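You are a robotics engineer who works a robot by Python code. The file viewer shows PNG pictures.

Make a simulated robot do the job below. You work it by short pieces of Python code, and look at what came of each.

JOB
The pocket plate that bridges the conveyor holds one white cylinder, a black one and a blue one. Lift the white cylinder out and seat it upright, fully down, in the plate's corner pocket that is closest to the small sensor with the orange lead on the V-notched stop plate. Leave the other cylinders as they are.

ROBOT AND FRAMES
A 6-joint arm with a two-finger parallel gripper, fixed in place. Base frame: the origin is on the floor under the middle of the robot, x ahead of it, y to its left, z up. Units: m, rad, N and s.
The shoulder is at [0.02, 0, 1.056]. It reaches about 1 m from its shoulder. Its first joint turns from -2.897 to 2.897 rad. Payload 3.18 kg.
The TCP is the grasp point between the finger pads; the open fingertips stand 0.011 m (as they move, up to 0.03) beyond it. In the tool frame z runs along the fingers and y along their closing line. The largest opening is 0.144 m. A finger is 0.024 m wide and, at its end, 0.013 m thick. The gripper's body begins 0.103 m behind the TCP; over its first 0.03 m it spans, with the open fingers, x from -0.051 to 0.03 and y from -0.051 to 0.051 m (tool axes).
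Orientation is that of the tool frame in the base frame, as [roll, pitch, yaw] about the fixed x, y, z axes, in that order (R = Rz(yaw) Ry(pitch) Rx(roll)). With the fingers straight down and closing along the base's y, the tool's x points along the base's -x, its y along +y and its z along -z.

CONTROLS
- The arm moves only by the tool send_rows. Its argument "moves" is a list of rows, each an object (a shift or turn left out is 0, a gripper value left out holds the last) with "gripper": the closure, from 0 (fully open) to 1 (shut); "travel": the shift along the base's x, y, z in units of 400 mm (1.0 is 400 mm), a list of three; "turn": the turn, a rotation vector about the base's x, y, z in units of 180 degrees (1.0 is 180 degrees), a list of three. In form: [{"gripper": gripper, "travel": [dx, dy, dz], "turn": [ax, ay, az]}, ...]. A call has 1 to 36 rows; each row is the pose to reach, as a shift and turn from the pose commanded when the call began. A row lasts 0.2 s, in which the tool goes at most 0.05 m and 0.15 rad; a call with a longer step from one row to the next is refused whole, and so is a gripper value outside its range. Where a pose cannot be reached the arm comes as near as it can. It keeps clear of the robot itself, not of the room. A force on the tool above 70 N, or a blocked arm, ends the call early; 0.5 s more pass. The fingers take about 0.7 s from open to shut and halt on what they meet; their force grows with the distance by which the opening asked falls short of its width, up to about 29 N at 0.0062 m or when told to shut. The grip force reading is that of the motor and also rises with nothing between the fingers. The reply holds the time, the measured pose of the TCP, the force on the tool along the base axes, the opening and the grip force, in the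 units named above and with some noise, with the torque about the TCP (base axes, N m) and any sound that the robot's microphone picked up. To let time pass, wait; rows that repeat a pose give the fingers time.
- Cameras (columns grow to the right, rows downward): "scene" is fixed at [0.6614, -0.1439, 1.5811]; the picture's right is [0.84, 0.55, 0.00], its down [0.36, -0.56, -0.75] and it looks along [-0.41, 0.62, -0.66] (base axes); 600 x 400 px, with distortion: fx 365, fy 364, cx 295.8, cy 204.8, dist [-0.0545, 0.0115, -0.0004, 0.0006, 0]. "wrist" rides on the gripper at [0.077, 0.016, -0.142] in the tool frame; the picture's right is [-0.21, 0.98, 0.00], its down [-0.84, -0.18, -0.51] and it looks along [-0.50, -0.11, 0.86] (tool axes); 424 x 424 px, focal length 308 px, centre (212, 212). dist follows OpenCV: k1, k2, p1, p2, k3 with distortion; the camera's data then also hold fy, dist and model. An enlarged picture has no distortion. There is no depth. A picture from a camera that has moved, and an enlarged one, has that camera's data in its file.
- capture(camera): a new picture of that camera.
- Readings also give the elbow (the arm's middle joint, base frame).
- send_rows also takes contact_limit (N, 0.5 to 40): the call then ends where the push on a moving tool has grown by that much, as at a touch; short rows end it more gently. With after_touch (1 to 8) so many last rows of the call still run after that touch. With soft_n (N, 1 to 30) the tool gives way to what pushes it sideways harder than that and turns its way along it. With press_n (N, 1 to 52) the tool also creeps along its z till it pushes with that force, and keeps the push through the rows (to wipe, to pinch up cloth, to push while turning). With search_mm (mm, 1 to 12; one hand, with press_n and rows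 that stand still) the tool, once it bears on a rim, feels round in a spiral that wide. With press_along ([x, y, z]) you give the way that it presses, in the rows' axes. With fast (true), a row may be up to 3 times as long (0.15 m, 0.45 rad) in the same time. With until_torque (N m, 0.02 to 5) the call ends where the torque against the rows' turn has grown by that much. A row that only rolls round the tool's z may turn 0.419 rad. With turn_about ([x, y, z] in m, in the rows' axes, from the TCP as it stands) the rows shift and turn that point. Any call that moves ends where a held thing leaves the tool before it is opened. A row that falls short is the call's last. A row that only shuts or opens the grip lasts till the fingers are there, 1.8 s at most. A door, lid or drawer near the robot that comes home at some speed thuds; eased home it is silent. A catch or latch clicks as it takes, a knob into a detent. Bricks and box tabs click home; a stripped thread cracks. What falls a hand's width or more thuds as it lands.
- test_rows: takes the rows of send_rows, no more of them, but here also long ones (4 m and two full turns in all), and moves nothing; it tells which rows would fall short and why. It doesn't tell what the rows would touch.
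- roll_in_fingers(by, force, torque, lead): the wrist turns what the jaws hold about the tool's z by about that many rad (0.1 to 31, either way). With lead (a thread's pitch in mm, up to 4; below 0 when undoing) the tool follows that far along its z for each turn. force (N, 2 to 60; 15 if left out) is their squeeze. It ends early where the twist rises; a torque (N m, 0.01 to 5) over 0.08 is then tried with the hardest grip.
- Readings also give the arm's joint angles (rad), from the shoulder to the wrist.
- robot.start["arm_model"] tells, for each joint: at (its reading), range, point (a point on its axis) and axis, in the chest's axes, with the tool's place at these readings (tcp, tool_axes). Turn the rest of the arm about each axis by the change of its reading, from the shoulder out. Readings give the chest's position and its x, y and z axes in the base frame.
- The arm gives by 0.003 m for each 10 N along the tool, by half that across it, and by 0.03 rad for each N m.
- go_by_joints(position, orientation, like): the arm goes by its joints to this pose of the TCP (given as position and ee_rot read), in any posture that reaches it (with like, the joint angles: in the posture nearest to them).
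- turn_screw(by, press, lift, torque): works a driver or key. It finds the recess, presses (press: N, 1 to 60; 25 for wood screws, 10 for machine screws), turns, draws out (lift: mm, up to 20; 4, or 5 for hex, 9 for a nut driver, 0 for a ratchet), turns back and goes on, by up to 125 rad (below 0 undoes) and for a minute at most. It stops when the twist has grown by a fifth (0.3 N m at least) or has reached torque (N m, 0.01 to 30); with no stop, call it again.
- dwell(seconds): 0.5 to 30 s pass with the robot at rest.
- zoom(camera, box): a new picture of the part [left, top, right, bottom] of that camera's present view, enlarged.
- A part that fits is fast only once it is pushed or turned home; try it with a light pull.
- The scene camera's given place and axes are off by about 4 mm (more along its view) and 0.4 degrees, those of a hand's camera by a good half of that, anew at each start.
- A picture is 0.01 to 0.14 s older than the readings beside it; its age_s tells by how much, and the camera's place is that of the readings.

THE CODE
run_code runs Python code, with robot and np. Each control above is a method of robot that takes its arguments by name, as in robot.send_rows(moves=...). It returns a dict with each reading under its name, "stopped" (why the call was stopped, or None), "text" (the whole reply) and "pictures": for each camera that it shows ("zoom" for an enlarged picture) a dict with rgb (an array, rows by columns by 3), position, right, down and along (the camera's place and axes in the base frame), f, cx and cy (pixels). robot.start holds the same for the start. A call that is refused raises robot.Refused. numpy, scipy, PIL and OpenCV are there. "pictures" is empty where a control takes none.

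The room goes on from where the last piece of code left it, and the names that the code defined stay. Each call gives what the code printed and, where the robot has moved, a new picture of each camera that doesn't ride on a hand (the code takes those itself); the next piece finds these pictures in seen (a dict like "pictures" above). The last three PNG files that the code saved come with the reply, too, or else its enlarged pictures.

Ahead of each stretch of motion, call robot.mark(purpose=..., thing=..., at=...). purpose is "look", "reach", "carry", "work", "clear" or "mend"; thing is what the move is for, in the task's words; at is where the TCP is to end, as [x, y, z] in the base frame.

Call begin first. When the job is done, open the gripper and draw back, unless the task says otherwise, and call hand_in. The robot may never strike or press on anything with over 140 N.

Request:
begin()

```text
The code runs in /workdir/runs/start0.
clock: 0.0
position: [0.4325, 0.0676, 0.957]
ee_rot: [-3.141, -0.001, 3.141]
wrist_force: [-0.6, 0.1, -0.8]
ft_torque: [0.05, 0.01, -0.01]
grip_width: 0.1437
gripper_force: 0.1
joint angles: [-0.161, 0.281, 0.0, 2.039, 0.0, 0.822, 0.161]
elbow: [0.1653, 0.0212, 1.4266]
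chest position: [0.0006, 0.0002, 1.056]
chest axes: [[1.0, 0.0, 0.0], [0.0, 1.0, 0.0], [0.0, 0.0, 1.0]]
at 0 s; pictures: scene
```

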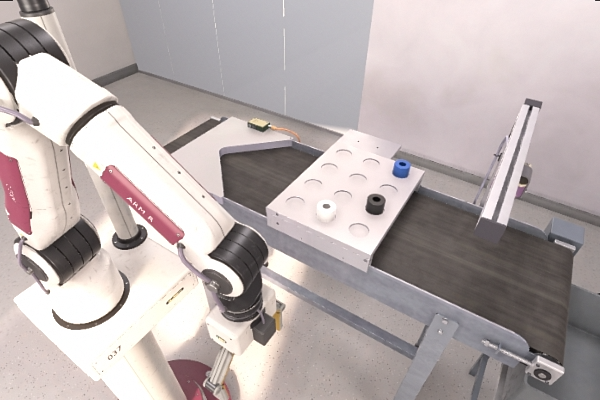

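```python
from PIL import Image
print(robot.start.keys())
print(robot.start['arm_model'])
print({k:v for k,v in robot.start['pictures']['scene'].items() if k!='rgb'})
z1=robot.zoom(camera='scene',box=[260,120,440,280])
z2=robot.zoom(camera='scene',box=[190,100,380,230])
w=robot.capture(camera='wrist')
for n,r,k in (('z1',z1,'zoom'),('z2',z2,'zoom'),('w0',w,'wrist')):
    p=r['pictures'][k]
    Image.fromarray(p['rgb']).save(n+'.png')
    print(n,p['rgb'].shape,{k:v for k,v in p.items() if k!='rgb'})
```

```text
dict_keys(['stopped', 'text', 'clock', 'position', 'ee_rot', 'wrist_force', 'ft_torque', 'grip_width', 'gripper_force', 'joint angles', 'elbow', 'chest position', 'chest axes', 'pictures', 'arm_model'])
{'at': [-0.16057, 0.2817, 0.0, 2.03785, 0.0, 0.82205, 0.16057], 'range': [[-2.86234, 2.86234], [-1.46608, 2.05949], [0.0, 0.0], [0.03491, 2.56563], [-2.86234, 2.86234], [-2.00713, 0.95993], [-3.00197, 3.00197]], 'point': [[0.02, 0.0, -0.1684], [0.02, 0.0, 0.0], [0.0524, 0.0052, 0.1134], [0.1643, 0.0234, 0.3673], [0.2679, 0.0401, 0.3221], [0.4333, 0.0669, 0.1663], [0.4333, 0.0669, 0.0963]], 'axis': [[0.0, 0.0, -1.0], [-0.1598, 0.9871, 0.0], [0.0, 0.0, 0.0], [-0.1598, 0.9871, 0.0], [0.7232, 0.1171, -0.6807], [-0.1598, 0.9871, 0.0], [0.0, 0.0, -1.0]], 'slides': [False, False, False, False, False, False, False], 'tcp': [0.4333, 0.0669, -0.0997], 'tool_axes': [[-1.0, 0.0001, 0.0], [0.0001, 1.0, 0.0], [0.0, 0.0, -1.0]]}
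{'position': array([ 0.6614, -0.1439,  1.5811]), 'right': array([0.8359, 0.5489, 0.    ]), 'down': array([ 0.3649, -0.5557, -0.747 ]), 'along': array([-0.4101,  0.6244, -0.6648]), 'f': 365.0, 'cx': 295.8, 'cy': 204.8, 'fy': 364.0, 'dist': array([-0.0545,  0.0115, -0.0004,  0.0006,  0.    ]), 'model': 'radial', 'age_s': 0.049}
z1 (396, 600, 3) {'position': array([ 0.6614, -0.1439,  1.5811]), 'right': array([0.8359, 0.5489, 0.    ]), 'down': array([ 0.3649, -0.5557, -0.747 ]), 'along': array([-0.4101,  0.6244, -0.6648]), 'f': 890.8, 'cx': 165.9, 'cy': 209.6, 'age_s': 0.049}
z2 (396, 600, 3) {'position': array([ 0.6614, -0.1439,  1.5811]), 'right': array([0.8359, 0.5489, 0.    ]), 'down': array([ 0.3649, -0.5557, -0.747 ]), 'along': array([-0.4101,  0.6244, -0.6648]), 'f': 1099.1, 'cx': 333.1, 'cy': 319.0, 'age_s': 0.049}
w0 (424, 424, 3) {'position': array([0.3553, 0.0841, 1.0992]), 'right': array([ 0.2099,  0.9778, -0.0024]), 'down': array([ 0.8437, -0.1799,  0.5058]), 'along': array([ 0.4941, -0.1082, -0.8627]), 'f': 308.0, 'cx': 212.0, 'cy': 212.0, 'age_s': 0.021}
at 0 s; pictures: z1.png, z2.png, w0.png
```

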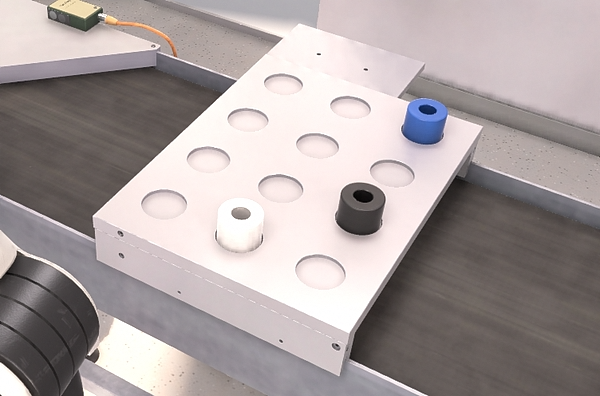

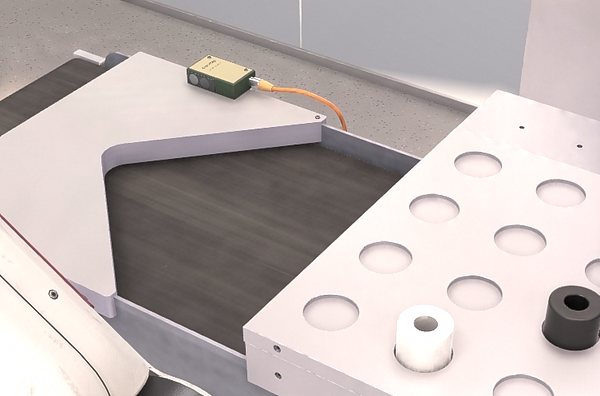

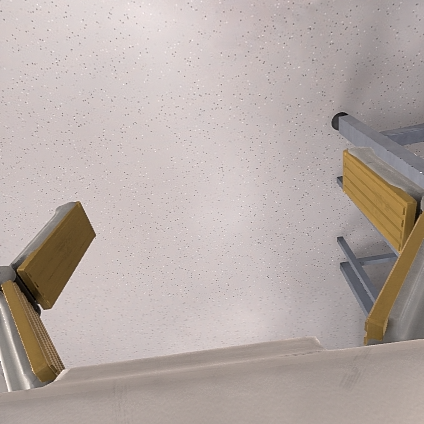

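```python
import cv2
def ray(p,u,v):
    d=np.array(p['along'])+np.array(p['right'])*(u-p['cx'])/p['f']+np.array(p['down'])*(v-p['cy'])/p.get('fy',p['f'])
    return np.array(p['position']),d/np.linalg.norm(d)
def hit(p,u,v,z):
    o,d=ray(p,u,v); return o+d*(z-o[2])/d[2]
def proj(p,X):
    d=np.array(X)-p['position']; z=d@p['along']
    return np.array([p['cx']+p['f']*(d@p['right'])/z,p['cy']+p.get('fy',p['f'])*(d@p['down'])/z]).T
P1=z1['pictures']['zoom'];P2=z2['pictures']['zoom']
g=[(283,85),(350,107),(423,130),(247,120),(317,146),(391,173),(208,160),(280,188),(358,222),(164,204),(239,238),(320,272)]
for z in (0.8,0.9,1.0):
    print(z)
    for u,v in g: print(np.round(hit(P1,u,v,z),4))
    print('sensor',hit(P2,220,85,z-0.02))
    print('corners',[np.round(hit(P1,u,v,z),3) for u,v in [(93,216),(350,333),(483,126),(299,24),(425,63)]])
Z={}
for n,b in (('za',[280,180,380,246]),('zb',[320,135,420,201]),('zc',[180,200,480,400])):
    Z[n]=robot.zoom(camera='scene',box=b)['pictures']['zoom']
    Image.fromarray(Z[n]['rgb']).save(n+'.png')
    print({k:v for k,v in Z[n].items() if k!='rgb'})
```

```text
0.8
[0.1717 0.9355 0.8   ]
[0.2844 0.9383 0.8   ]
[0.3983 0.9434 0.8   ]
[0.1703 0.8235 0.8   ]
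[0.2854 0.8233 0.8   ]
[0.398  0.8242 0.8   ]
[0.1714 0.71   0.8   ]
[0.2847 0.7115 0.8   ]
[0.4014 0.7064 0.8   ]
[0.1713 0.5977 0.8   ]
[0.2872 0.5954 0.8   ]
[0.4001 0.5972 0.8   ]
sensor [-0.24747355  0.9430444   0.78      ]
corners [array([0.107, 0.527, 0.8  ]), array([0.471, 0.528, 0.8  ]), array([0.469, 1.001, 0.8  ]), array([0.107, 1.117, 0.8  ]), array([0.334, 1.118, 0.8  ])]
0.9
[0.2344 0.7973 0.9   ]
[0.3326 0.7997 0.9   ]
[0.432  0.8042 0.9   ]
[0.2332 0.6996 0.9   ]
[0.3335 0.6995 0.9   ]
[0.4317 0.7003 0.9   ]
[0.2342 0.6007 0.9   ]
[0.3329 0.602  0.9   ]
[0.4347 0.5976 0.9   ]
[0.234  0.5028 0.9   ]
[0.3351 0.5007 0.9   ]
[0.4335 0.5023 0.9   ]
sensor [-0.13402036  0.80736291  0.88      ]
corners [array([0.178, 0.441, 0.9  ]), array([0.496, 0.442, 0.9  ]), array([0.493, 0.855, 0.9  ]), array([0.178, 0.956, 0.9  ]), array([0.376, 0.957, 0.9  ])]
1.0
[0.2971 0.6591 1.    ]
[0.3809 0.6612 1.    ]
[0.4657 0.665  1.    ]
[0.2961 0.5758 1.    ]
[0.3817 0.5757 1.    ]
[0.4654 0.5763 1.    ]
[0.2969 0.4914 1.    ]
[0.3812 0.4925 1.    ]
[0.468  0.4887 1.    ]
[0.2968 0.4078 1.    ]
[0.383  0.4061 1.    ]
[0.467  0.4075 1.    ]
sensor [-0.02056716  0.67168143  0.98      ]
corners [array([0.249, 0.355, 1.   ]), array([0.52 , 0.356, 1.   ]), array([0.518, 0.708, 1.   ]), array([0.249, 0.794, 1.   ]), array([0.418, 0.795, 1.   ])]
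{'position': array([ 0.6614, -0.1439,  1.5811]), 'right': array([0.8359, 0.5489, 0.    ]), 'down': array([ 0.3649, -0.5557, -0.747 ]), 'along': array([-0.4101,  0.6244, -0.6648]), 'f': 2176.6, 'cx': 95.3, 'cy': 148.5, 'age_s': 0.049}
{'position': array([ 0.6614, -0.1439,  1.5811]), 'right': array([0.8359, 0.5489, 0.    ]), 'down': array([ 0.3649, -0.5557, -0.747 ]), 'along': array([-0.4101,  0.6244, -0.6648]), 'f': 2165.3, 'cx': -143.1, 'cy': 418.2, 'age_s': 0.049}
{'position': array([ 0.6614, -0.1439,  1.5811]), 'right': array([0.8359, 0.5489, 0.    ]), 'down': array([ 0.3649, -0.5557, -0.747 ]), 'along': array([-0.4101,  0.6244, -0.6648]), 'f': 700.9, 'cx': 231.8, 'cy': 9.2, 'age_s': 0.049}
at 0 s; pictures: za.png, zb.png, zc.png
```

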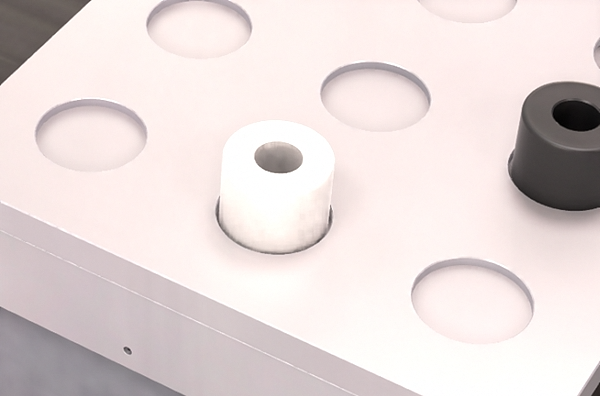

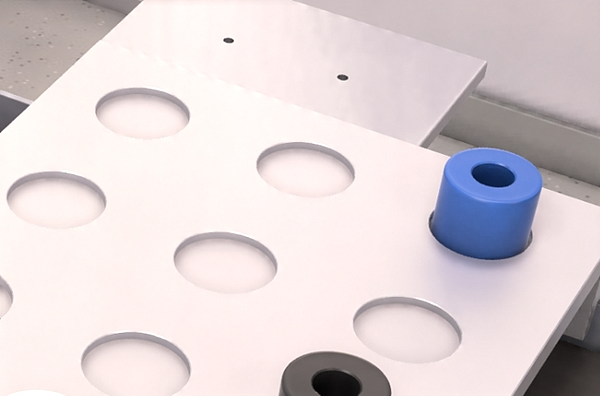

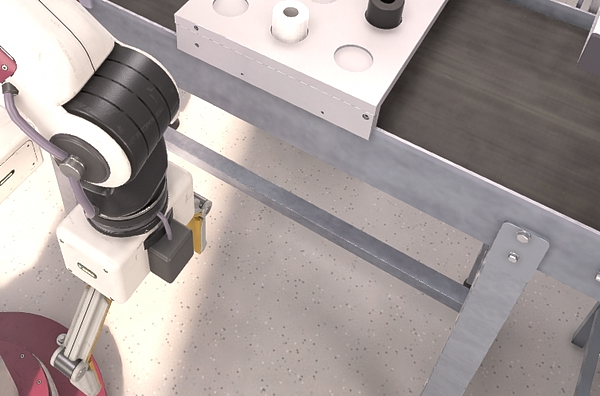

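```python
Z['wl']=robot.zoom(camera='wrist',box=[304,90,424,210])['pictures']['zoom']
Z['sl']=robot.zoom(camera='scene',box=[380,270,580,400])['pictures']['zoom']
Z['sw']=robot.zoom(camera='scene',box=[130,90,330,290])['pictures']['zoom']
for n in ('wl','sl','sw'):
    Image.fromarray(Z[n]['rgb']).save(n+'.png')
    print({k:v for k,v in Z[n].items() if k!='rgb'})
```

```text
{'position': array([0.3553, 0.0841, 1.0992]), 'right': array([ 0.2099,  0.9778, -0.0024]), 'down': array([ 0.8437, -0.1799,  0.5058]), 'along': array([ 0.4941, -0.1082, -0.8627]), 'f': 1088.3, 'cx': -325.1, 'cy': 431.1, 'age_s': 0.021}
{'position': array([ 0.6614, -0.1439,  1.5811]), 'right': array([0.8359, 0.5489, 0.    ]), 'down': array([ 0.3649, -0.5557, -0.747 ]), 'along': array([-0.4101,  0.6244, -0.6648]), 'f': 1034.4, 'cx': -239.6, 'cy': -184.9, 'age_s': 0.049}
{'position': array([ 0.6614, -0.1439,  1.5811]), 'right': array([0.8359, 0.5489, 0.    ]), 'down': array([ 0.3649, -0.5557, -0.747 ]), 'along': array([-0.4101,  0.6244, -0.6648]), 'f': 709.2, 'cx': 430.4, 'cy': 227.2, 'age_s': 0.049}
at 0 s; pictures: wl.png, sl.png, sw.png
```

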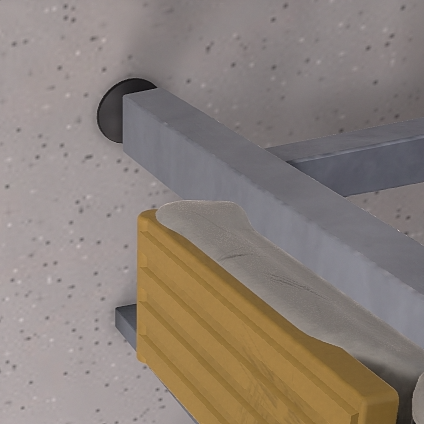

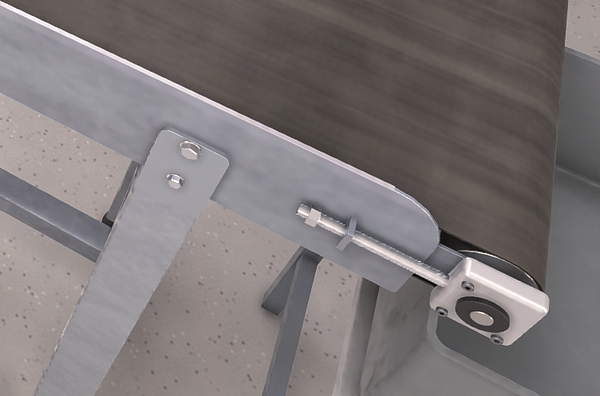

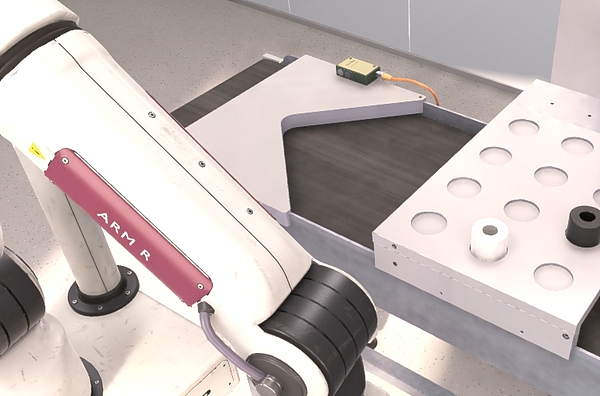

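```python
def plane(p,a,b):
    o,d1=ray(p,*a);_,d2=ray(p,*b);n=np.cross(d1,d2);n/=np.linalg.norm(n);return n,n@o
def line_at(pl1,pl2,z):
    A=np.array([pl1[0],pl2[0],[0,0,1]]);return np.linalg.solve(A,[pl1[1],pl2[1],z])
e1=plane(Z['wl'],(123,96),(424,292)); s1=plane(Z['sl'],(150,160),(38,395))
e2=plane(Z['wl'],(123,150),(187,199)); s2=plane(Z['sl'],(226,172),(96,395))
for z in (0,0.4,0.8): print(z,line_at(e1,s1,z),line_at(e2,s2,z))
print(hit(Z['wl'],123,96,0.02),hit(Z['wl'],123,150,0.02),hit(Z['wl'],157,88,0.02),hit(Z['wl'],130,110,0.0))
from scipy.spatial.transform import Rotation as Rot
def Rtool(az,tilt):
    # fingers lean outward along azimuth az by tilt
    R0=np.diag([-1.,1,-1])
    return Rot.from_euler('z',az).as_matrix()@Rot.from_euler('y',-tilt).as_matrix()@R0
cur_p=np.array([0.4333,0.0669,0.9563]);cur_R=np.diag([-1.,1,-1])
def row(p,R,g=None):
    r={'travel':list((np.array(p)-cur_p)/0.4),'turn':list(Rot.from_matrix(R@cur_R.T).as_rotvec()/np.pi)}
    if g is not None:r['gripper']=float(g)
    return r
for t in (0,15,25,35,45):
    p=np.array([0.234,0.797,0.97]);az=np.arctan2(p[1],p[0]-0.02)
    print(t,Rtool(az,np.radians(t))[:,2],robot.test_rows(moves=[row(p,Rtool(az,np.radians(t)))])['text'])
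```

```text
0 [0.68538651 0.44349351 0.        ] [0.73958178 0.44475804 0.        ]
0.4 [0.68560652 0.44849848 0.4       ] [0.74132039 0.45165325 0.4       ]
0.8 [0.68582653 0.45350346 0.8       ] [0.74305901 0.45854846 0.8       ]
[0.69484532 0.45440453 0.02      ] [0.74885185 0.45406281 0.02      ] [0.69396169 0.48664559 0.02      ] [0.71659687 0.46799763 0.        ]
0 [ 0.  0. -1.] would fall short: row 1 (row 1: joint 5 at its end (1 is at the shoulder); short by 0.402 m and 0.681 rad; no clear posture reaches the last pose from here)
15 [ 0.06711736  0.24996511 -0.96592583] would fall short: row 1 (row 1: joint 5 at its end (1 is at the shoulder); short by 0.178 m and 0.314 rad; no clear posture reaches the last pose from here; it does with the tool turned by [0.506, -0.14, 0.0] rad about the base axes)
25 [ 0.10959403  0.40816093 -0.90630779] would fall short: row 1 (row 1: joint 5 at its end (1 is at the shoulder); short by 0.026 m and 0.035 rad; no clear posture reaches the last pose from here; it does with the tool turned by [0.244, -0.07, 0.0] rad about the base axes)
35 [ 0.14874074  0.55395498 -0.81915204] every row is in reach
45 [ 0.18336803  0.68291739 -0.70710678] every row is in reach
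at 0 s; pictures: scene
```

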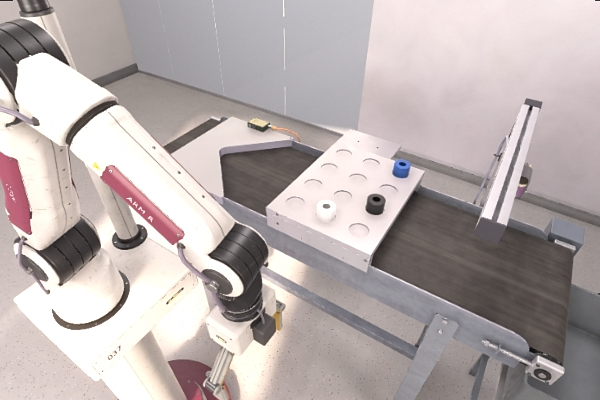

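```python
S=robot.start['pictures']['scene']
def und(u,v):
    K=np.array([[365,0,295.8],[0,364,204.8],[0,0,1]])
    return cv2.undistortPoints(np.array([[[u,v]]],float),K,S['dist'],P=K)[0,0]
for z in (0.6,0.65,0.7,0.75,0.8):
    print(z,hit(S,*und(90,297),z),hit(S,*und(129,238),z))
for t in (35,38,40):
  for p in ([0.215,0.84,0.90],[0.215,0.84,0.95],[0.32,0.53,0.91],[0.30,0.44,1.02]):
    print(t,p,robot.test_rows(moves=[row([0.30,0.44,1.02],Rtool(np.radians(75),np.radians(t))),row(p,Rtool(np.radians(75),np.radians(t)))])['text'])
Image.fromarray(robot.zoom(camera='scene',box=[0,0,300,300])['pictures']['zoom']['rgb']).save('post.png')
```

```text
0.6 [-0.24998681  0.04400976  0.6       ] [-0.35894807  0.28262097  0.6       ]
0.65 [-0.20353962  0.03443328  0.65      ] [-0.30694787  0.2608841   0.65      ]
0.7 [-0.15709243  0.02485679  0.7       ] [-0.25494766  0.23914722  0.7       ]
0.75 [-0.11064524  0.01528031  0.75      ] [-0.20294745  0.21741034  0.75      ]
0.8 [-0.06419804  0.00570383  0.8       ] [-0.15094724  0.19567347  0.8       ]
35 [0.215, 0.84, 0.9] every row is in reach
35 [0.215, 0.84, 0.95] every row is in reach
35 [0.32, 0.53, 0.91] every row is in reach
35 [0.3, 0.44, 1.02] every row is in reach
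38 [0.215, 0.84, 0.9] every row is in reach
38 [0.215, 0.84, 0.95] every row is in reach
38 [0.32, 0.53, 0.91] every row is in reach
38 [0.3, 0.44, 1.02] every row is in reach
40 [0.215, 0.84, 0.9] every row is in reach
40 [0.215, 0.84, 0.95] every row is in reach
40 [0.32, 0.53, 0.91] every row is in reach
40 [0.3, 0.44, 1.02] every row is in reach
at 0 s; pictures: scene, post.png
```

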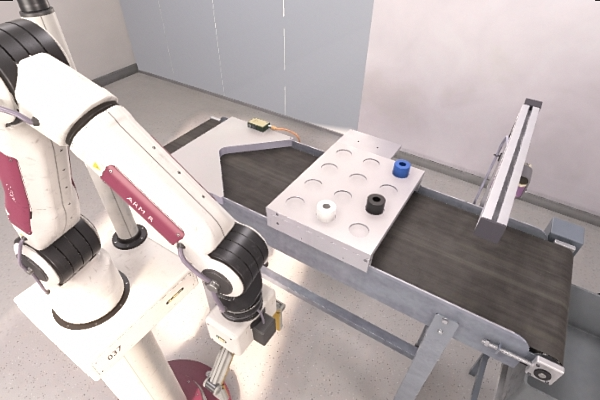

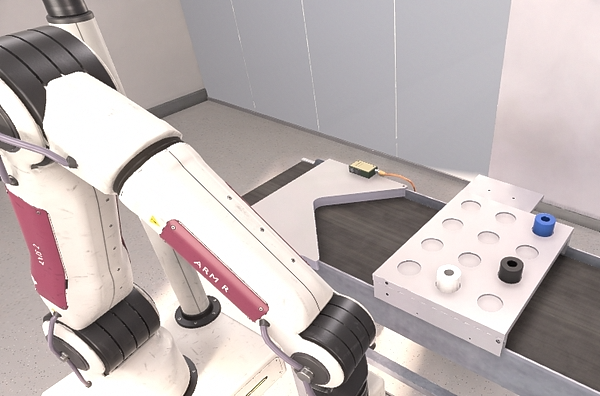

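```python
RG=Rtool(np.radians(90),np.radians(38))
cur_g=0.0
def ease(s): return 0.5-0.5*np.cos(np.pi*s)
def mkrows(p,R,n,g=None,via=None):
    rv=Rot.from_matrix(R@cur_R.T).as_rotvec();rows=[]
    pts=[cur_p]+[np.array(v,float) for v in (via or [])]+[np.array(p,float)]
    for i in range(1,n+1):
        s=ease(i/n);q=list(pts)
        while len(q)>1:q=[(1-s)*a+s*b for a,b in zip(q[:-1],q[1:])]
        rows.append(row(q[0],Rot.from_rotvec(rv*s).as_matrix()@cur_R,None if g is None else cur_g+(g-cur_g)*s))
    return rows
def send(rows,**kw):
    global cur_p,cur_R,cur_g
    r=robot.send_rows(moves=rows,**kw);print(r['text'])
    if r['stopped'] is None:
        cur_p=cur_p+0.4*np.array(rows[-1]['travel']);cur_R=Rot.from_rotvec(np.pi*np.array(rows[-1]['turn'])).as_matrix()@cur_R
    else:
        cur_p=np.array(r['position'])
    for q in rows:
        if 'gripper' in q:cur_g=q['gripper']
    return r
pre=np.array([0.322,0.53,0.915])-0.14*RG[:,2]
print(pre)
rows=mkrows(pre,RG,20,g=0.3)
t=robot.test_rows(moves=rows+[row([0.322,0.53,0.915],RG),row([0.322,0.53,0.97],RG),row([0.22,0.83,0.96],RG),row([0.22,0.83,0.91],RG)])['text'];print(t)
if t.startswith('every'):
    robot.mark(purpose='reach',thing='white cylinder',at=list(pre))
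    r=send(rows)
    W1=robot.capture(camera='wrist')['pictures']['wrist']
    Image.fromarray(W1['rgb']).resize((848,848),Image.LANCZOS).save('w1.png')
    print({k:v for k,v in W1.items() if k!='rgb'})
```

```text
[0.322      0.44380739 1.02532151]
every row is in reach
clock: 4.5
position: [0.3232, 0.4435, 1.0246]
ee_rot: [3.141, 0.665, -1.572]
wrist_force: [0.4, 0.9, -0.6]
ft_torque: [-0.02, 0.03, 0.01]
grip_width: 0.1016
gripper_force: 0.1
joint angles: [-0.745, 0.25, 0.0, 2.042, 0.965, 0.586, -1.583]
elbow: [0.1212, 0.0899, 1.4296]
joints allow a turn about the tool's z of: [4.538, -1.396]
chest position: [0.0006, 0.0002, 1.056]
chest axes: [[1.0, 0.0, 0.0], [0.0, 1.0, 0.0], [0.0, 0.0, 1.0]]
{'position': array([0.3056, 0.2966, 1.0886]), 'right': array([-0.978 ,  0.164 ,  0.1294]), 'down': array([0.1805, 0.3508, 0.9189]), 'along': array([ 0.1052,  0.922 , -0.3726]), 'f': 308.0, 'cx': 212.0, 'cy': 212.0, 'age_s': 0.044}
at 4 s; pictures: scene, w1.png
```

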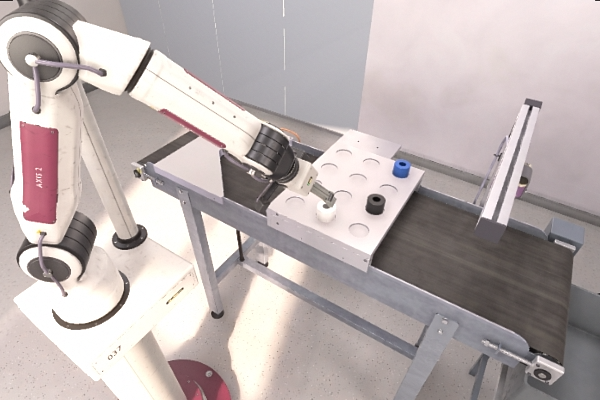

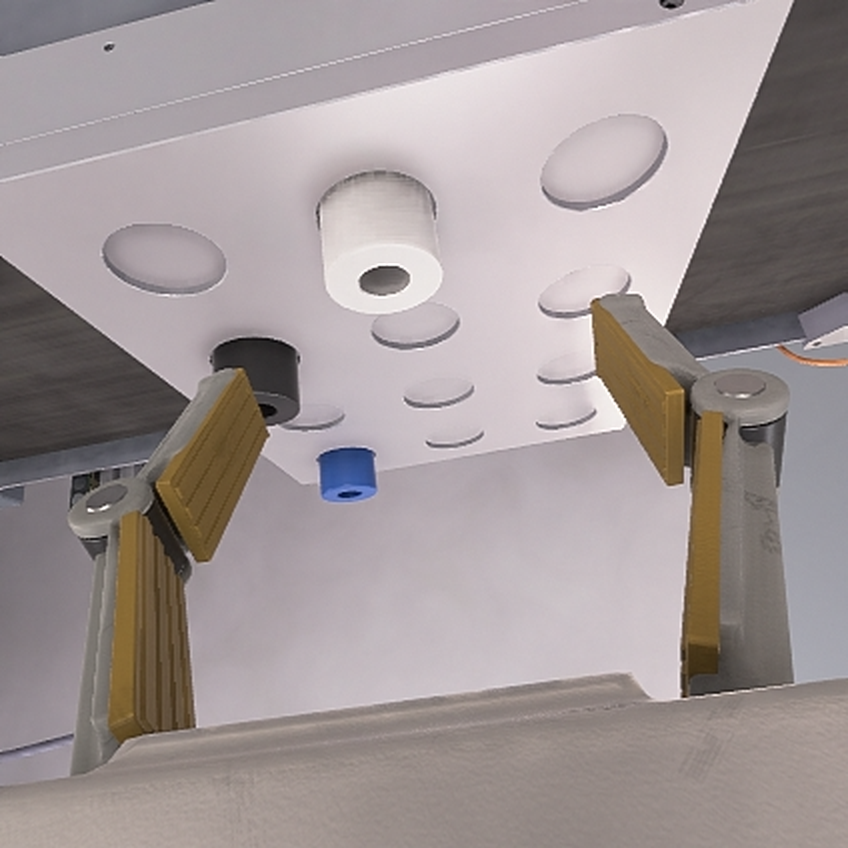

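```python
def tri(rs):
    A=np.zeros((3,3));b=np.zeros(3)
    for o,d in rs:
        M=np.eye(3)-np.outer(d,d);A+=M;b+=M@o
    X=np.linalg.solve(A,b);return X,[np.linalg.norm(np.cross(X-o,d)) for o,d in rs]
for a,b in (((164,204),(604,162)),((320,272),(165,259)),((283,85),(566,417)),((350,107),(454,436)),((317,146),(438,392)),((240,212),(384,279))):
    print(tri([ray(P1,*a),ray(W1,b[0]/2,b[1]/2)]))
R1=r
for n,b in (('wa',[140,70,240,170]),('wb',[190,130,320,260]),('wc',[250,30,350,130]),('wd',[35,80,135,180]),('we',[245,170,320,245])):
    Z[n]=robot.zoom(camera='wrist',box=b)['pictures']['zoom']
    print({k:v for k,v in Z[n].items() if k!='rgb'})
for n in ('wa','wb','wc'):Image.fromarray(Z[n]['rgb']).resize((848,848),Image.LANCZOS).save(n+'.png')
```

```text
(array([0.24760508, 0.48224011, 0.92309185]), [np.float64(0.0011145941138509426), np.float64(0.0011145941138508873)])
(array([0.43376024, 0.50244846, 0.90310419]), [np.float64(0.002229264576884277), np.float64(0.0022292645768844832)])
(array([0.24259906, 0.78128763, 0.91049832]), [np.float64(0.001390889004284134), np.float64(0.0013908890042837836)])
(array([0.33693489, 0.78915328, 0.90646055]), [np.float64(0.001233837515614081), np.float64(0.0012338375156142041)])
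(array([0.3374171 , 0.68955541, 0.90794552]), [np.float64(8.70970975389412e-05), np.float64(8.709709753898702e-05)])
(array([0.33631171, 0.49609953, 0.94386397]), [np.float64(0.000817259662425169), np.float64(0.0008172596624252711)])
{'position': array([0.3056, 0.2966, 1.0886]), 'right': array([-0.978 ,  0.164 ,  0.1294]), 'down': array([0.1805, 0.3508, 0.9189]), 'along': array([ 0.1052,  0.922 , -0.3726]), 'f': 1306.0, 'cx': 305.3, 'cy': 602.1, 'age_s': 0.044}
{'position': array([0.3056, 0.2966, 1.0886]), 'right': array([-0.978 ,  0.164 ,  0.1294]), 'down': array([0.1805, 0.3508, 0.9189]), 'along': array([ 0.1052,  0.922 , -0.3726]), 'f': 1004.6, 'cx': 71.8, 'cy': 267.4, 'age_s': 0.044}
{'position': array([0.3056, 0.2966, 1.0886]), 'right': array([-0.978 ,  0.164 ,  0.1294]), 'down': array([0.1805, 0.3508, 0.9189]), 'along': array([ 0.1052,  0.922 , -0.3726]), 'f': 1306.0, 'cx': -161.1, 'cy': 771.7, 'age_s': 0.044}
{'position': array([0.3056, 0.2966, 1.0886]), 'right': array([-0.978 ,  0.164 ,  0.1294]), 'down': array([0.1805, 0.3508, 0.9189]), 'along': array([ 0.1052,  0.922 , -0.3726]), 'f': 1306.0, 'cx': 750.5, 'cy': 559.7, 'age_s': 0.044}
{'position': array([0.3056, 0.2966, 1.0886]), 'right': array([-0.978 ,  0.164 ,  0.1294]), 'down': array([0.1805, 0.3508, 0.9189]), 'along': array([ 0.1052,  0.922 , -0.3726]), 'f': 1741.3, 'cx': -186.6, 'cy': 237.4, 'age_s': 0.044}
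at 4 s; pictures: wa.png, wb.png, wc.png
```

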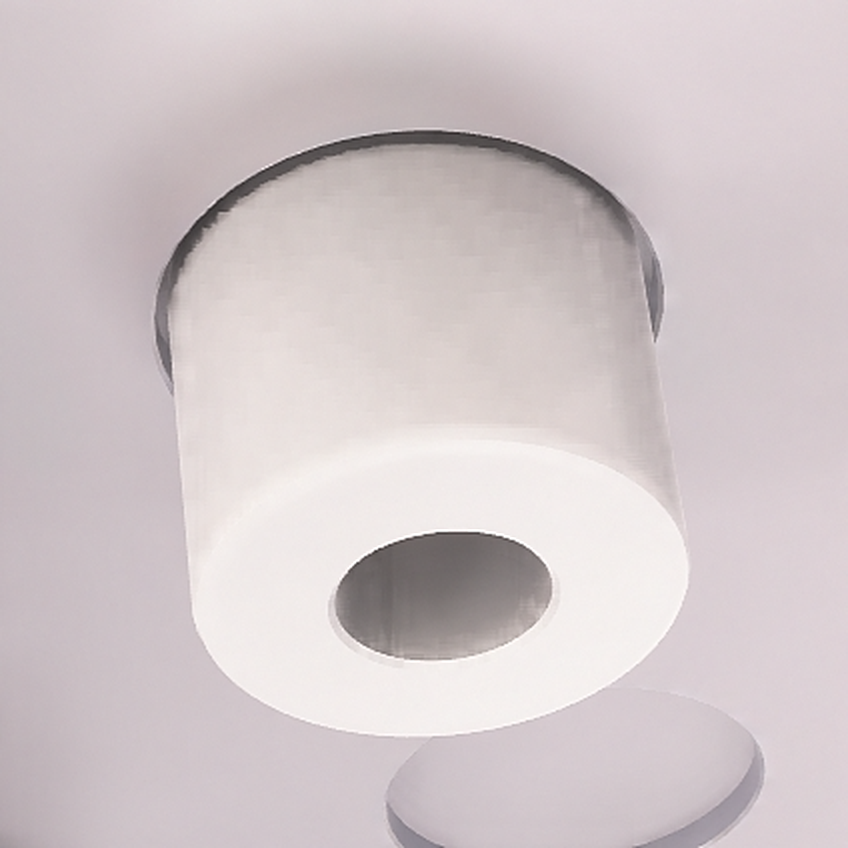

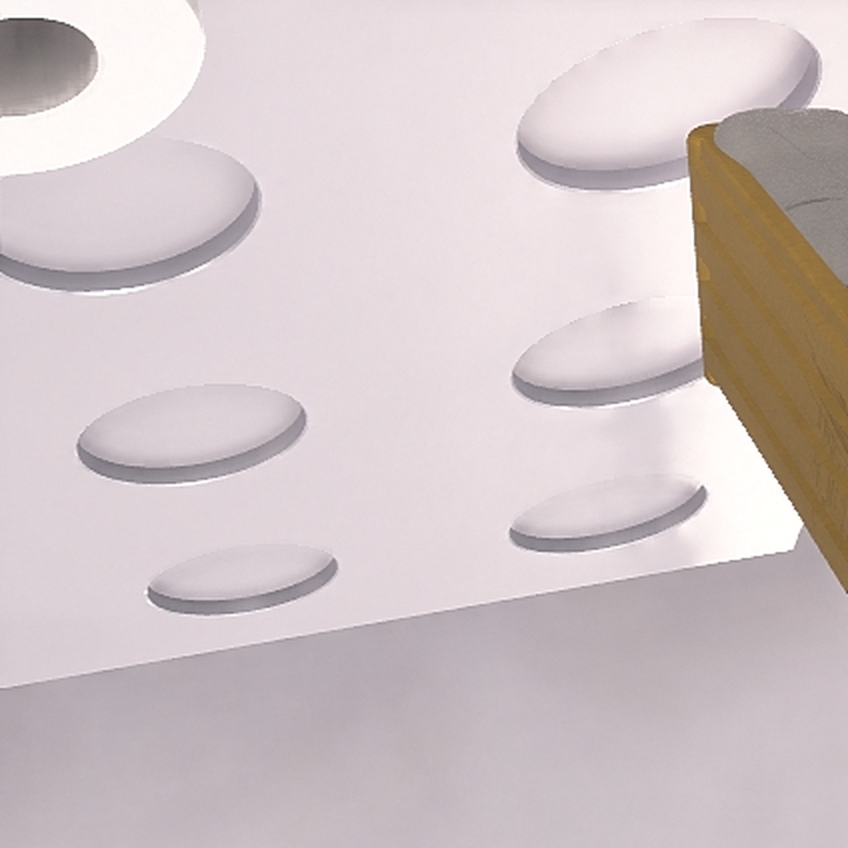

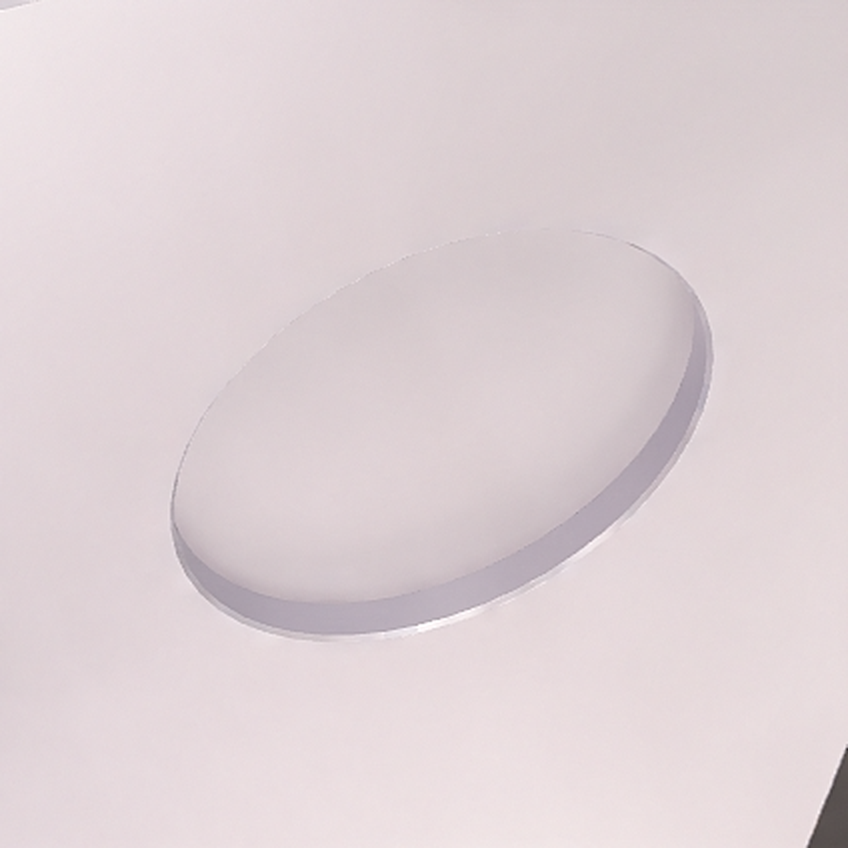

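```python
from scipy.ndimage import map_coordinates,gaussian_filter1d
from scipy.optimize import least_squares
def grid(i,j,q): # q: x0,y0,z,yaw,px,py ; (1,0) is white's pocket
    c,s=np.cos(q[3]),np.sin(q[3]);a=(i-1)*q[4];b=j*q[5]
    return np.array([q[0]+c*a-s*b,q[1]+s*a+c*b,q[2]])
q0=np.array([0.337,0.495,0.907,0,0.098,0.098])
def projS(X):
    d=np.array(X)-S['position'];z=d@S['along'];x=d@S['right']/z;y=d@S['down']/z;r2=x*x+y*y;k=1-0.0545*r2+0.0115*r2*r2
    return np.array([295.8+365*x*k,204.8+364*y*k])
def zoomat(cam,X,half,Wp=None,n=1):
    if cam=='scene':
        u,v=projS(X);b=[u-half*1.5,v-half,u+half*1.5,v+half]
    else:
        u,v=proj(Wp,X);u=np.clip(u,half,424-half);v=np.clip(v,half,424-half);b=[u-half,v-half,u+half,v+half]
    b=[int(round(x)) for x in b]
    ps=[robot.zoom(camera=cam,box=b)['pictures']['zoom'] for _ in range(n)]
    p=dict(ps[0]);p['rgb']=np.mean([x['rgb'] for x in ps],0).round().astype(np.uint8);return p
def meanpose(n=16):
    rs=[robot.capture(camera='wrist') for _ in range(n)]
    P=dict(rs[0]['pictures']['wrist'])
    for k in ('position','right','down','along'):P[k]=np.mean([x['pictures']['wrist'][k] for x in rs],0)
    print('std',np.std([x['pictures']['wrist']['position'] for x in rs],0),rs[0].keys())
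    if 'position' in rs[0]:
        P['tcp']=np.mean([x['position'] for x in rs],0);print(P['tcp'],np.std([x['position'] for x in rs],0),rs[0]['ee_rot'])
    return P
W1=meanpose()
print(W1['position'],cur_p+RG@np.array([0.077,0.016,-0.142]))
def rect(p,c,half=0.04,n=400):
    a=np.linspace(-half,half,n);X,Y=np.meshgrid(c[0]+a,c[1]-a)
    uv=proj(p,np.stack([X.ravel(),Y.ravel(),np.full(n*n,c[2])],1))
    return cv2.remap(p['rgb'],(uv[:,0]-0.5).reshape(n,n).astype('f4'),(uv[:,1]-0.5).reshape(n,n).astype('f4'),cv2.INTER_CUBIC)
V={'S':{},'W1':{}}
for i in range(3):
    for j in range(4):
        c=grid(i,j,q0)
        V['S'][i,j]=zoomat('scene',c,33,n=2);V['W1'][i,j]=zoomat('wrist',c,45 if j==0 else 36,W1,n=2)
for k in V:
    Image.fromarray(np.vstack([np.hstack([rect(V[k][i,j],grid(i,j,q0),n=260) for i in range(3)]) for j in (3,2,1,0)])).save('rect_'+k+'.png')
```

```text
std [5.55111512e-17 1.11022302e-16 2.22044605e-16] dict_keys(['stopped', 'text', 'taken', 'pictures'])
[0.3056 0.2966 1.0886] [0.306      0.29570664 1.0898131 ]
at 4 s; pictures: rect_S.png, rect_W1.png
```

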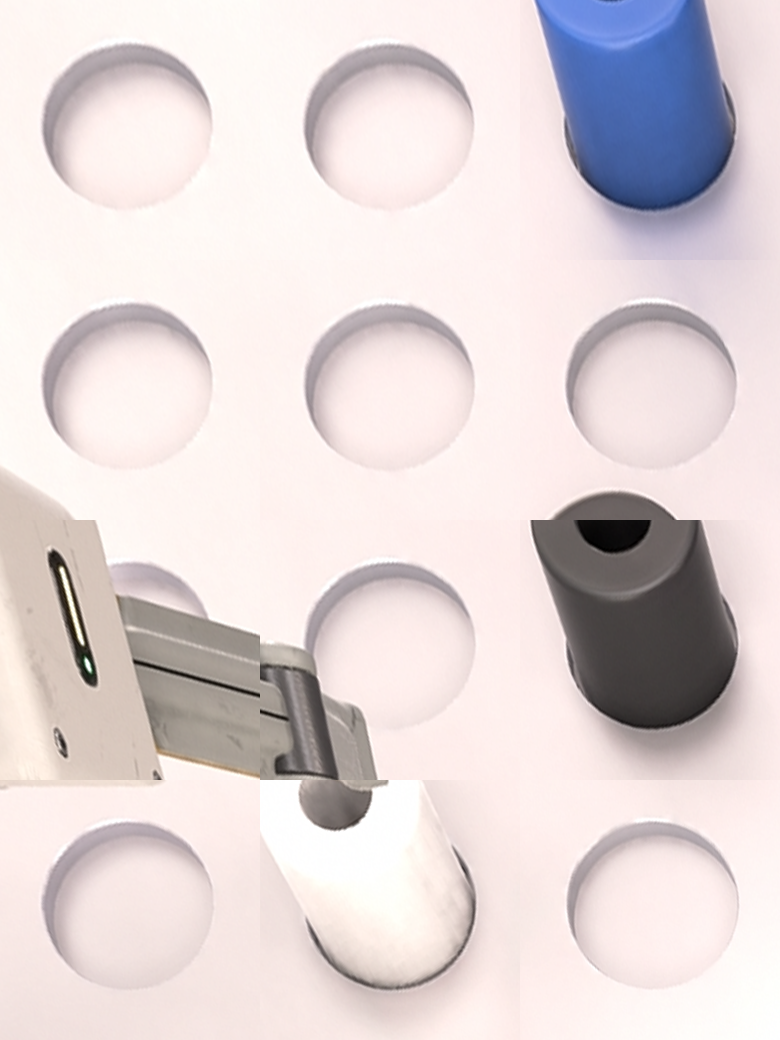

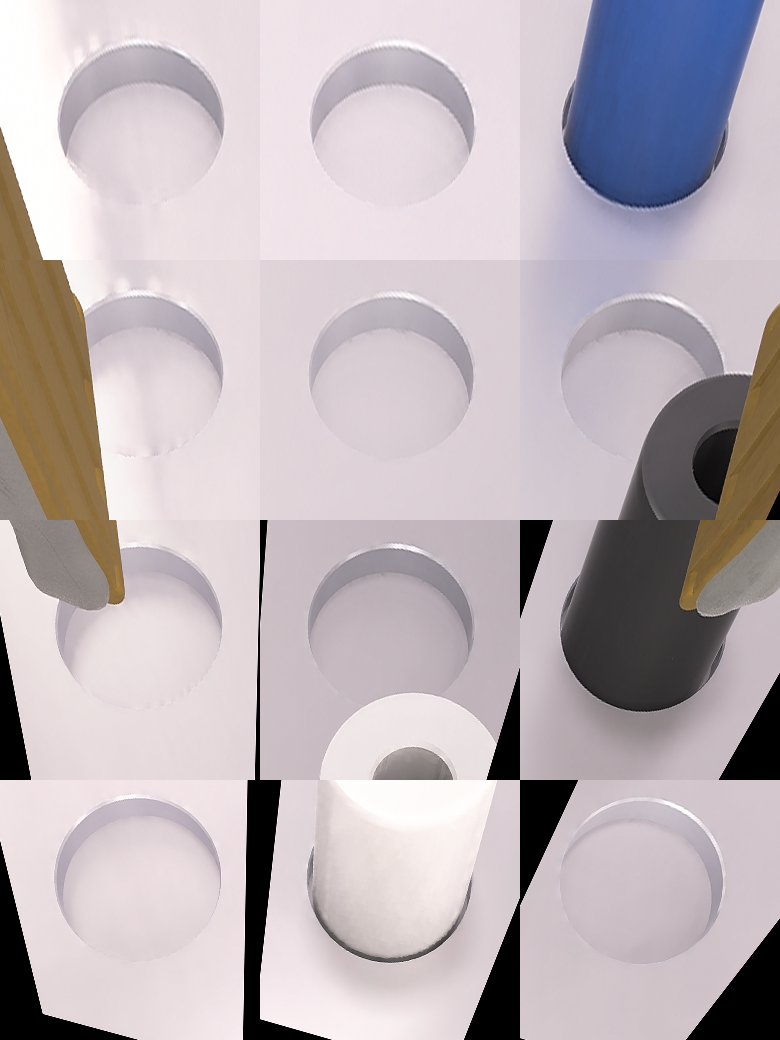

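```python
def edges(p,c,r=0.026,span=80,depth=0.0045):
    g=p['rgb'].astype(float)[:,:,:2].mean(2);out=[]
    v=c[:2]-p['position'][:2];a0=np.arctan2(v[1],v[0]);sh=depth*np.linalg.norm(v)/(p['position'][2]-c[2])
    for a in np.radians(np.arange(-span,span+1,5)):
        rr=np.arange(r-0.003,r+0.003,0.00005);e=np.array([np.cos(a0+a),np.sin(a0+a),0])
        for kind,cc,sg in ((0,c,1),(1,c-sh*np.array([np.cos(a0),np.sin(a0),0]),-1)):
            if kind==1 and abs(a)>np.radians(65):continue
            uv=proj(p,cc+rr[:,None]*e)
            pr=map_coordinates(g,[uv[:,1]-0.5,uv[:,0]-0.5],order=3,mode='nearest')
            st=np.linalg.norm(uv[1]-uv[0]);d=sg*gaussian_filter1d(pr,0.6/st,order=1,mode='nearest')/st
            k=np.argmax(d)
            if 3<k<len(rr)-4 and d[k]>2.5:out.append((kind,*uv[k]))
    return np.array(out)
def rays(p,uv):
    d=p['along']+np.outer((uv[:,0]-p['cx'])/p['f'],p['right'])+np.outer((uv[:,1]-p['cy'])/p['f'],p['down'])
    return d/np.linalg.norm(d,axis=1)[:,None]
def onplane(o,d,z): return o+d*((z-o[2])/d[:,2])[:,None]
def fitpocket(p,c,r=0.026,depth=0.004):
    c=c.copy()
    for it in range(3):
        E=edges(p,c,r,depth=depth);d=rays(p,E[:,1:])
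        def f(x):
            X=onplane(p['position'],d,c[2]-E[:,0]*x[3]);return np.hypot(X[:,0]-x[0],X[:,1]-x[1])-x[2]
        s=least_squares(f,[c[0],c[1],r,depth],loss='cauchy',f_scale=0.0002,x_scale=0.001);c[:2]=s.x[:2];r,depth=s.x[2:]
    ok=np.abs(f(s.x))<0.0005
    return s.x,E[ok,0],d[ok],np.std(f(s.x)[ok])
OBS={}
for k,keys,off in (('S',[(0,0),(2,0),(0,2),(1,2),(2,2),(0,3),(1,3)],lambda i,j:[0,0.001,0]),('W1',[(0,0),(2,0),(1,1),(1,2),(0,3),(1,3)],lambda i,j:[-0.0025*(i-1),[0.009,0.007,0.004,0.001][j],0])):
    for i,j in keys:
        x,kind,d,sd=fitpocket(V[k][i,j],grid(i,j,q0)+off(i,j),r=0.0255)
        print(k,i,j,np.round(x,4),len(kind),round(sd*1000,2));OBS[k,i,j]=(V[k][i,j]['position'],kind,d)
def bundle(OBS,verbose=True,extra=None):
    ws=sorted({k[0] for k in OBS if k[0]!='S'})
    def f(x):
        q=x[:6].copy();res=[]
        for (k,i,j),(o,kind,d) in OBS.items():
            if k=='S':dp,dr=x[8:11],x[11:14]
            else:
                n=20+6*ws.index(k);dp,dr=x[14:17]+x[n:n+3],x[17:20]+x[n+3:n+6]
            c=grid(i,j,q);X=onplane(o+dp,Rot.from_rotvec(dr).apply(d),c[2]-kind*x[7])
            res.append((np.hypot(*(X-c)[:,:2].T)-x[6])/0.0008)
        res+= [x[8:11]/0.004,x[11:14]/0.006,x[14:17]/0.002,x[17:20]/0.004,[(x[4]-x[5])/0.0002]]
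        for n in range(len(ws)):res+=[x[20+6*n:23+6*n]/0.0005,x[23+6*n:26+6*n]/0.002]
        if extra:res.append(extra(x))
        return np.concatenate(res)
    x0=np.r_[q0,0.026,0.004,np.zeros(12+6*len(ws))]
    s=least_squares(f,x0,x_scale=0.001);sd=np.sqrt(np.diag(np.linalg.inv(s.jac.T@s.jac)))
    if verbose:print(np.round(s.x,4));print(np.round(sd,4));print('rms mm',np.std(s.fun)*0.8)
    return s.x
np.set_printoptions(suppress=True,linewidth=150)
xb=bundle(OBS)
```

```text
S 0 0 [0.2385 0.496  0.0262 0.0046] 57 0.13
S 2 0 [0.4359 0.4959 0.0265 0.0046] 56 0.14
S 0 2 [0.2384 0.6914 0.0264 0.0045] 58 0.17
S 1 2 [0.3369 0.6914 0.0263 0.0046] 59 0.11
S 2 2 [0.4353 0.6916 0.0263 0.0045] 58 0.11
S 0 3 [0.2384 0.7893 0.0264 0.0045] 59 0.13
S 1 3 [0.3368 0.7893 0.0263 0.0046] 60 0.13
W1 0 0 [0.2417 0.5035 0.026  0.0044] 53 0.17
W1 2 0 [0.4323 0.5035 0.0252 0.0044] 45 0.08
W1 1 1 [0.3372 0.5991 0.0254 0.0043] 52 0.05
W1 1 2 [0.3375 0.6944 0.0253 0.0043] 53 0.09
W1 0 3 [0.2424 0.7901 0.0254 0.0043] 49 0.12
W1 1 3 [0.3378 0.7898 0.0252 0.0043] 59 0.08
[ 0.3381  0.5137  0.8977 -0.0014  0.1001  0.1001  0.0268  0.0045  0.0006  0.002   0.0003  0.0045 -0.0031 -0.0054 -0.0002 -0.0005 -0.0001 -0.0001
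 -0.0007  0.0014 -0.     -0.     -0.     -0.     -0.0002  0.0004]
[0.0021 0.0027 0.0026 0.0033 0.0006 0.0006 0.0002 0.0001 0.0028 0.003  0.003  0.0011 0.0008 0.0033 0.0019 0.0019 0.0019 0.0019 0.0019 0.0032 0.0005
 0.0005 0.0005 0.0018 0.0018 0.0019]
rms mm 0.16781577158823446
at 4 s; pictures: none, as the robot has not moved
```

```python
def corr(p,x,n=None,scene=False):
    p=dict(p)
    dp,dr=(x[8:11],x[11:14]) if scene else (x[14:17]+(0 if n is None else x[20+6*n:23+6*n]),x[17:20]+(0 if n is None else x[23+6*n:26+6*n]))
    p['position']=p['position']+dp
    for k in ('right','down','along'):p[k]=Rot.from_rotvec(dr).apply(p[k])
    return p
wa=corr(Z['wa'],xb,0)
top=np.array([(192,605),(215,668),(290,720),(400,737),(520,722),(620,680),(675,620),(689,565)])/2
side=np.array([(170,330),(180,470),(652,330),(672,450)])/2
def f(x):
    X=onplane(wa['position'],rays(wa,top),x[2]);r1=np.hypot(X[:,0]-x[0],X[:,1]-x[1])-0.025
    d=rays(wa,side)[:,:2];d/=np.linalg.norm(d,axis=1)[:,None];v=x[:2]-wa['position'][:2]
    return np.r_[r1,np.abs(d[:,0]*v[1]-d[:,1]*v[0])-0.025]
s=least_squares(f,[0.338,0.513,0.935],x_scale=0.001);print(s.x,np.round(s.fun,4))
T=dict(position=np.array([0.077,0.016,-0.142]),f=308.,cx=212.,cy=212.)
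Rm=Rot.from_euler('xyz',R1['ee_rot']).as_matrix()
for k in ('right','down','along'):T[k]=Rm.T@W1[k]
print(T,Rm.T@(W1['position']-R1['position']))
def hy(u,v,y):
    o,d=ray(T,u,v);return np.round(o+d*(y-o[1])/d[1],4)
print('w .1016',[hy(u/2,v/2,0.0508) for u,v in ((591,301),(596,375),(668,392),(668,484))],[hy(u/2,v/2,-0.0508) for u,v in ((246,368),(269,435),(170,484),(207,562))])
print('w .1437',[hy(u,v,0.0718) for u,v in ((343,150),(343,190))],[hy(u,v,-0.0718) for u,v in ((81,201),(95,236))])
print('sensor',hit(P2,220,85,0.88),[ (i,j,np.round(np.linalg.norm((grid(i,j,xb)-hit(P2,220,85,0.88))[:2]),3)) for i in (0,2) for j in (0,3)])
```

```text
[0.33823561 0.5136906  0.93306865] [-0.0001  0.0001  0.0004 -0.0002 -0.0003  0.0002 -0.0001 -0.0001 -0.0002 -0.      0.0001  0.0001]
{'position': array([ 0.077,  0.016, -0.142]), 'f': 308.0, 'cx': 212.0, 'cy': 212.0, 'right': array([-0.20797536,  0.97819733, -0.00077607]), 'down': array([-0.84323681, -0.17977741, -0.50660622]), 'along': array([-0.49572016, -0.10460111,  0.8621496 ])} [ 0.07612288  0.01750674 -0.14101132]
w .1016 [array([0.009 , 0.0508, 0.0286]), array([-0.0156,  0.0508,  0.0297]), array([ 0.0134,  0.0508, -0.0362]), array([-0.0096,  0.0508, -0.0354])] [array([ 0.0124, -0.0508,  0.0216]), array([-0.0095, -0.0508,  0.019 ]), array([ 0.0144, -0.0508, -0.0386]), array([-0.0064, -0.0508, -0.0398])]
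w .1437 [array([0.0105, 0.0718, 0.0127]), array([-0.0132,  0.0718,  0.0125])] [array([ 0.0126, -0.0718,  0.0083]), array([-0.0094, -0.0718,  0.0054])]
sensor [-0.13402036  0.80736291  0.88      ] [(0, 0, np.float64(0.474)), (0, 3, np.float64(0.372)), (2, 0, np.float64(0.643)), (2, 3, np.float64(0.573))]
at 4 s; pictures: none, as the robot has not moved
```

```python
G=np.array([0.3378,0.5038,0.9368])
robot.mark(purpose='reach',thing='white cylinder',at=list(G))
R2=send(mkrows(G,RG,9,g=0.47,via=[G-0.06*RG[:,2]]))
W2=robot.capture(camera='wrist')['pictures']['wrist']
print({k:v for k,v in W2.items() if k!='rgb'})
Image.fromarray(W2['rgb']).resize((848,848),Image.LANCZOS).save('w2.png')
Z['sg']=zoomat('scene',G,36);Image.fromarray(Z['sg']['rgb']).save('sg.png')
```

```text
clock: 6.7
position: [0.3371, 0.5032, 0.9362]
ee_rot: [-3.141, 0.668, -1.574]
wrist_force: [0.3, 0.8, 0.5]
ft_torque: [-0.01, -0.05, -0.01]
grip_width: 0.0761
gripper_force: 0.1
joint angles: [-0.819, 0.501, 0.0, 1.957, 1.234, 0.461, -1.829]
elbow: [0.1735, 0.1607, 1.3835]
joints allow a turn about the tool's z of: [4.712, -1.222]
chest position: [0.0006, 0.0002, 1.056]
chest axes: [[1.0, 0.0, 0.0], [0.0, 1.0, 0.0], [0.0, 0.0, 1.0]]
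{'position': array([0.3211, 0.356 , 1.0002]), 'right': array([-0.9776,  0.1671,  0.128 ]), 'down': array([0.1799, 0.3482, 0.92  ]), 'along': array([ 0.1091,  0.9225, -0.3705]), 'f': 308.0, 'cx': 212.0, 'cy': 212.0, 'age_s': 0.049}
at 7 s; pictures: scene, w2.png, sg.png
```

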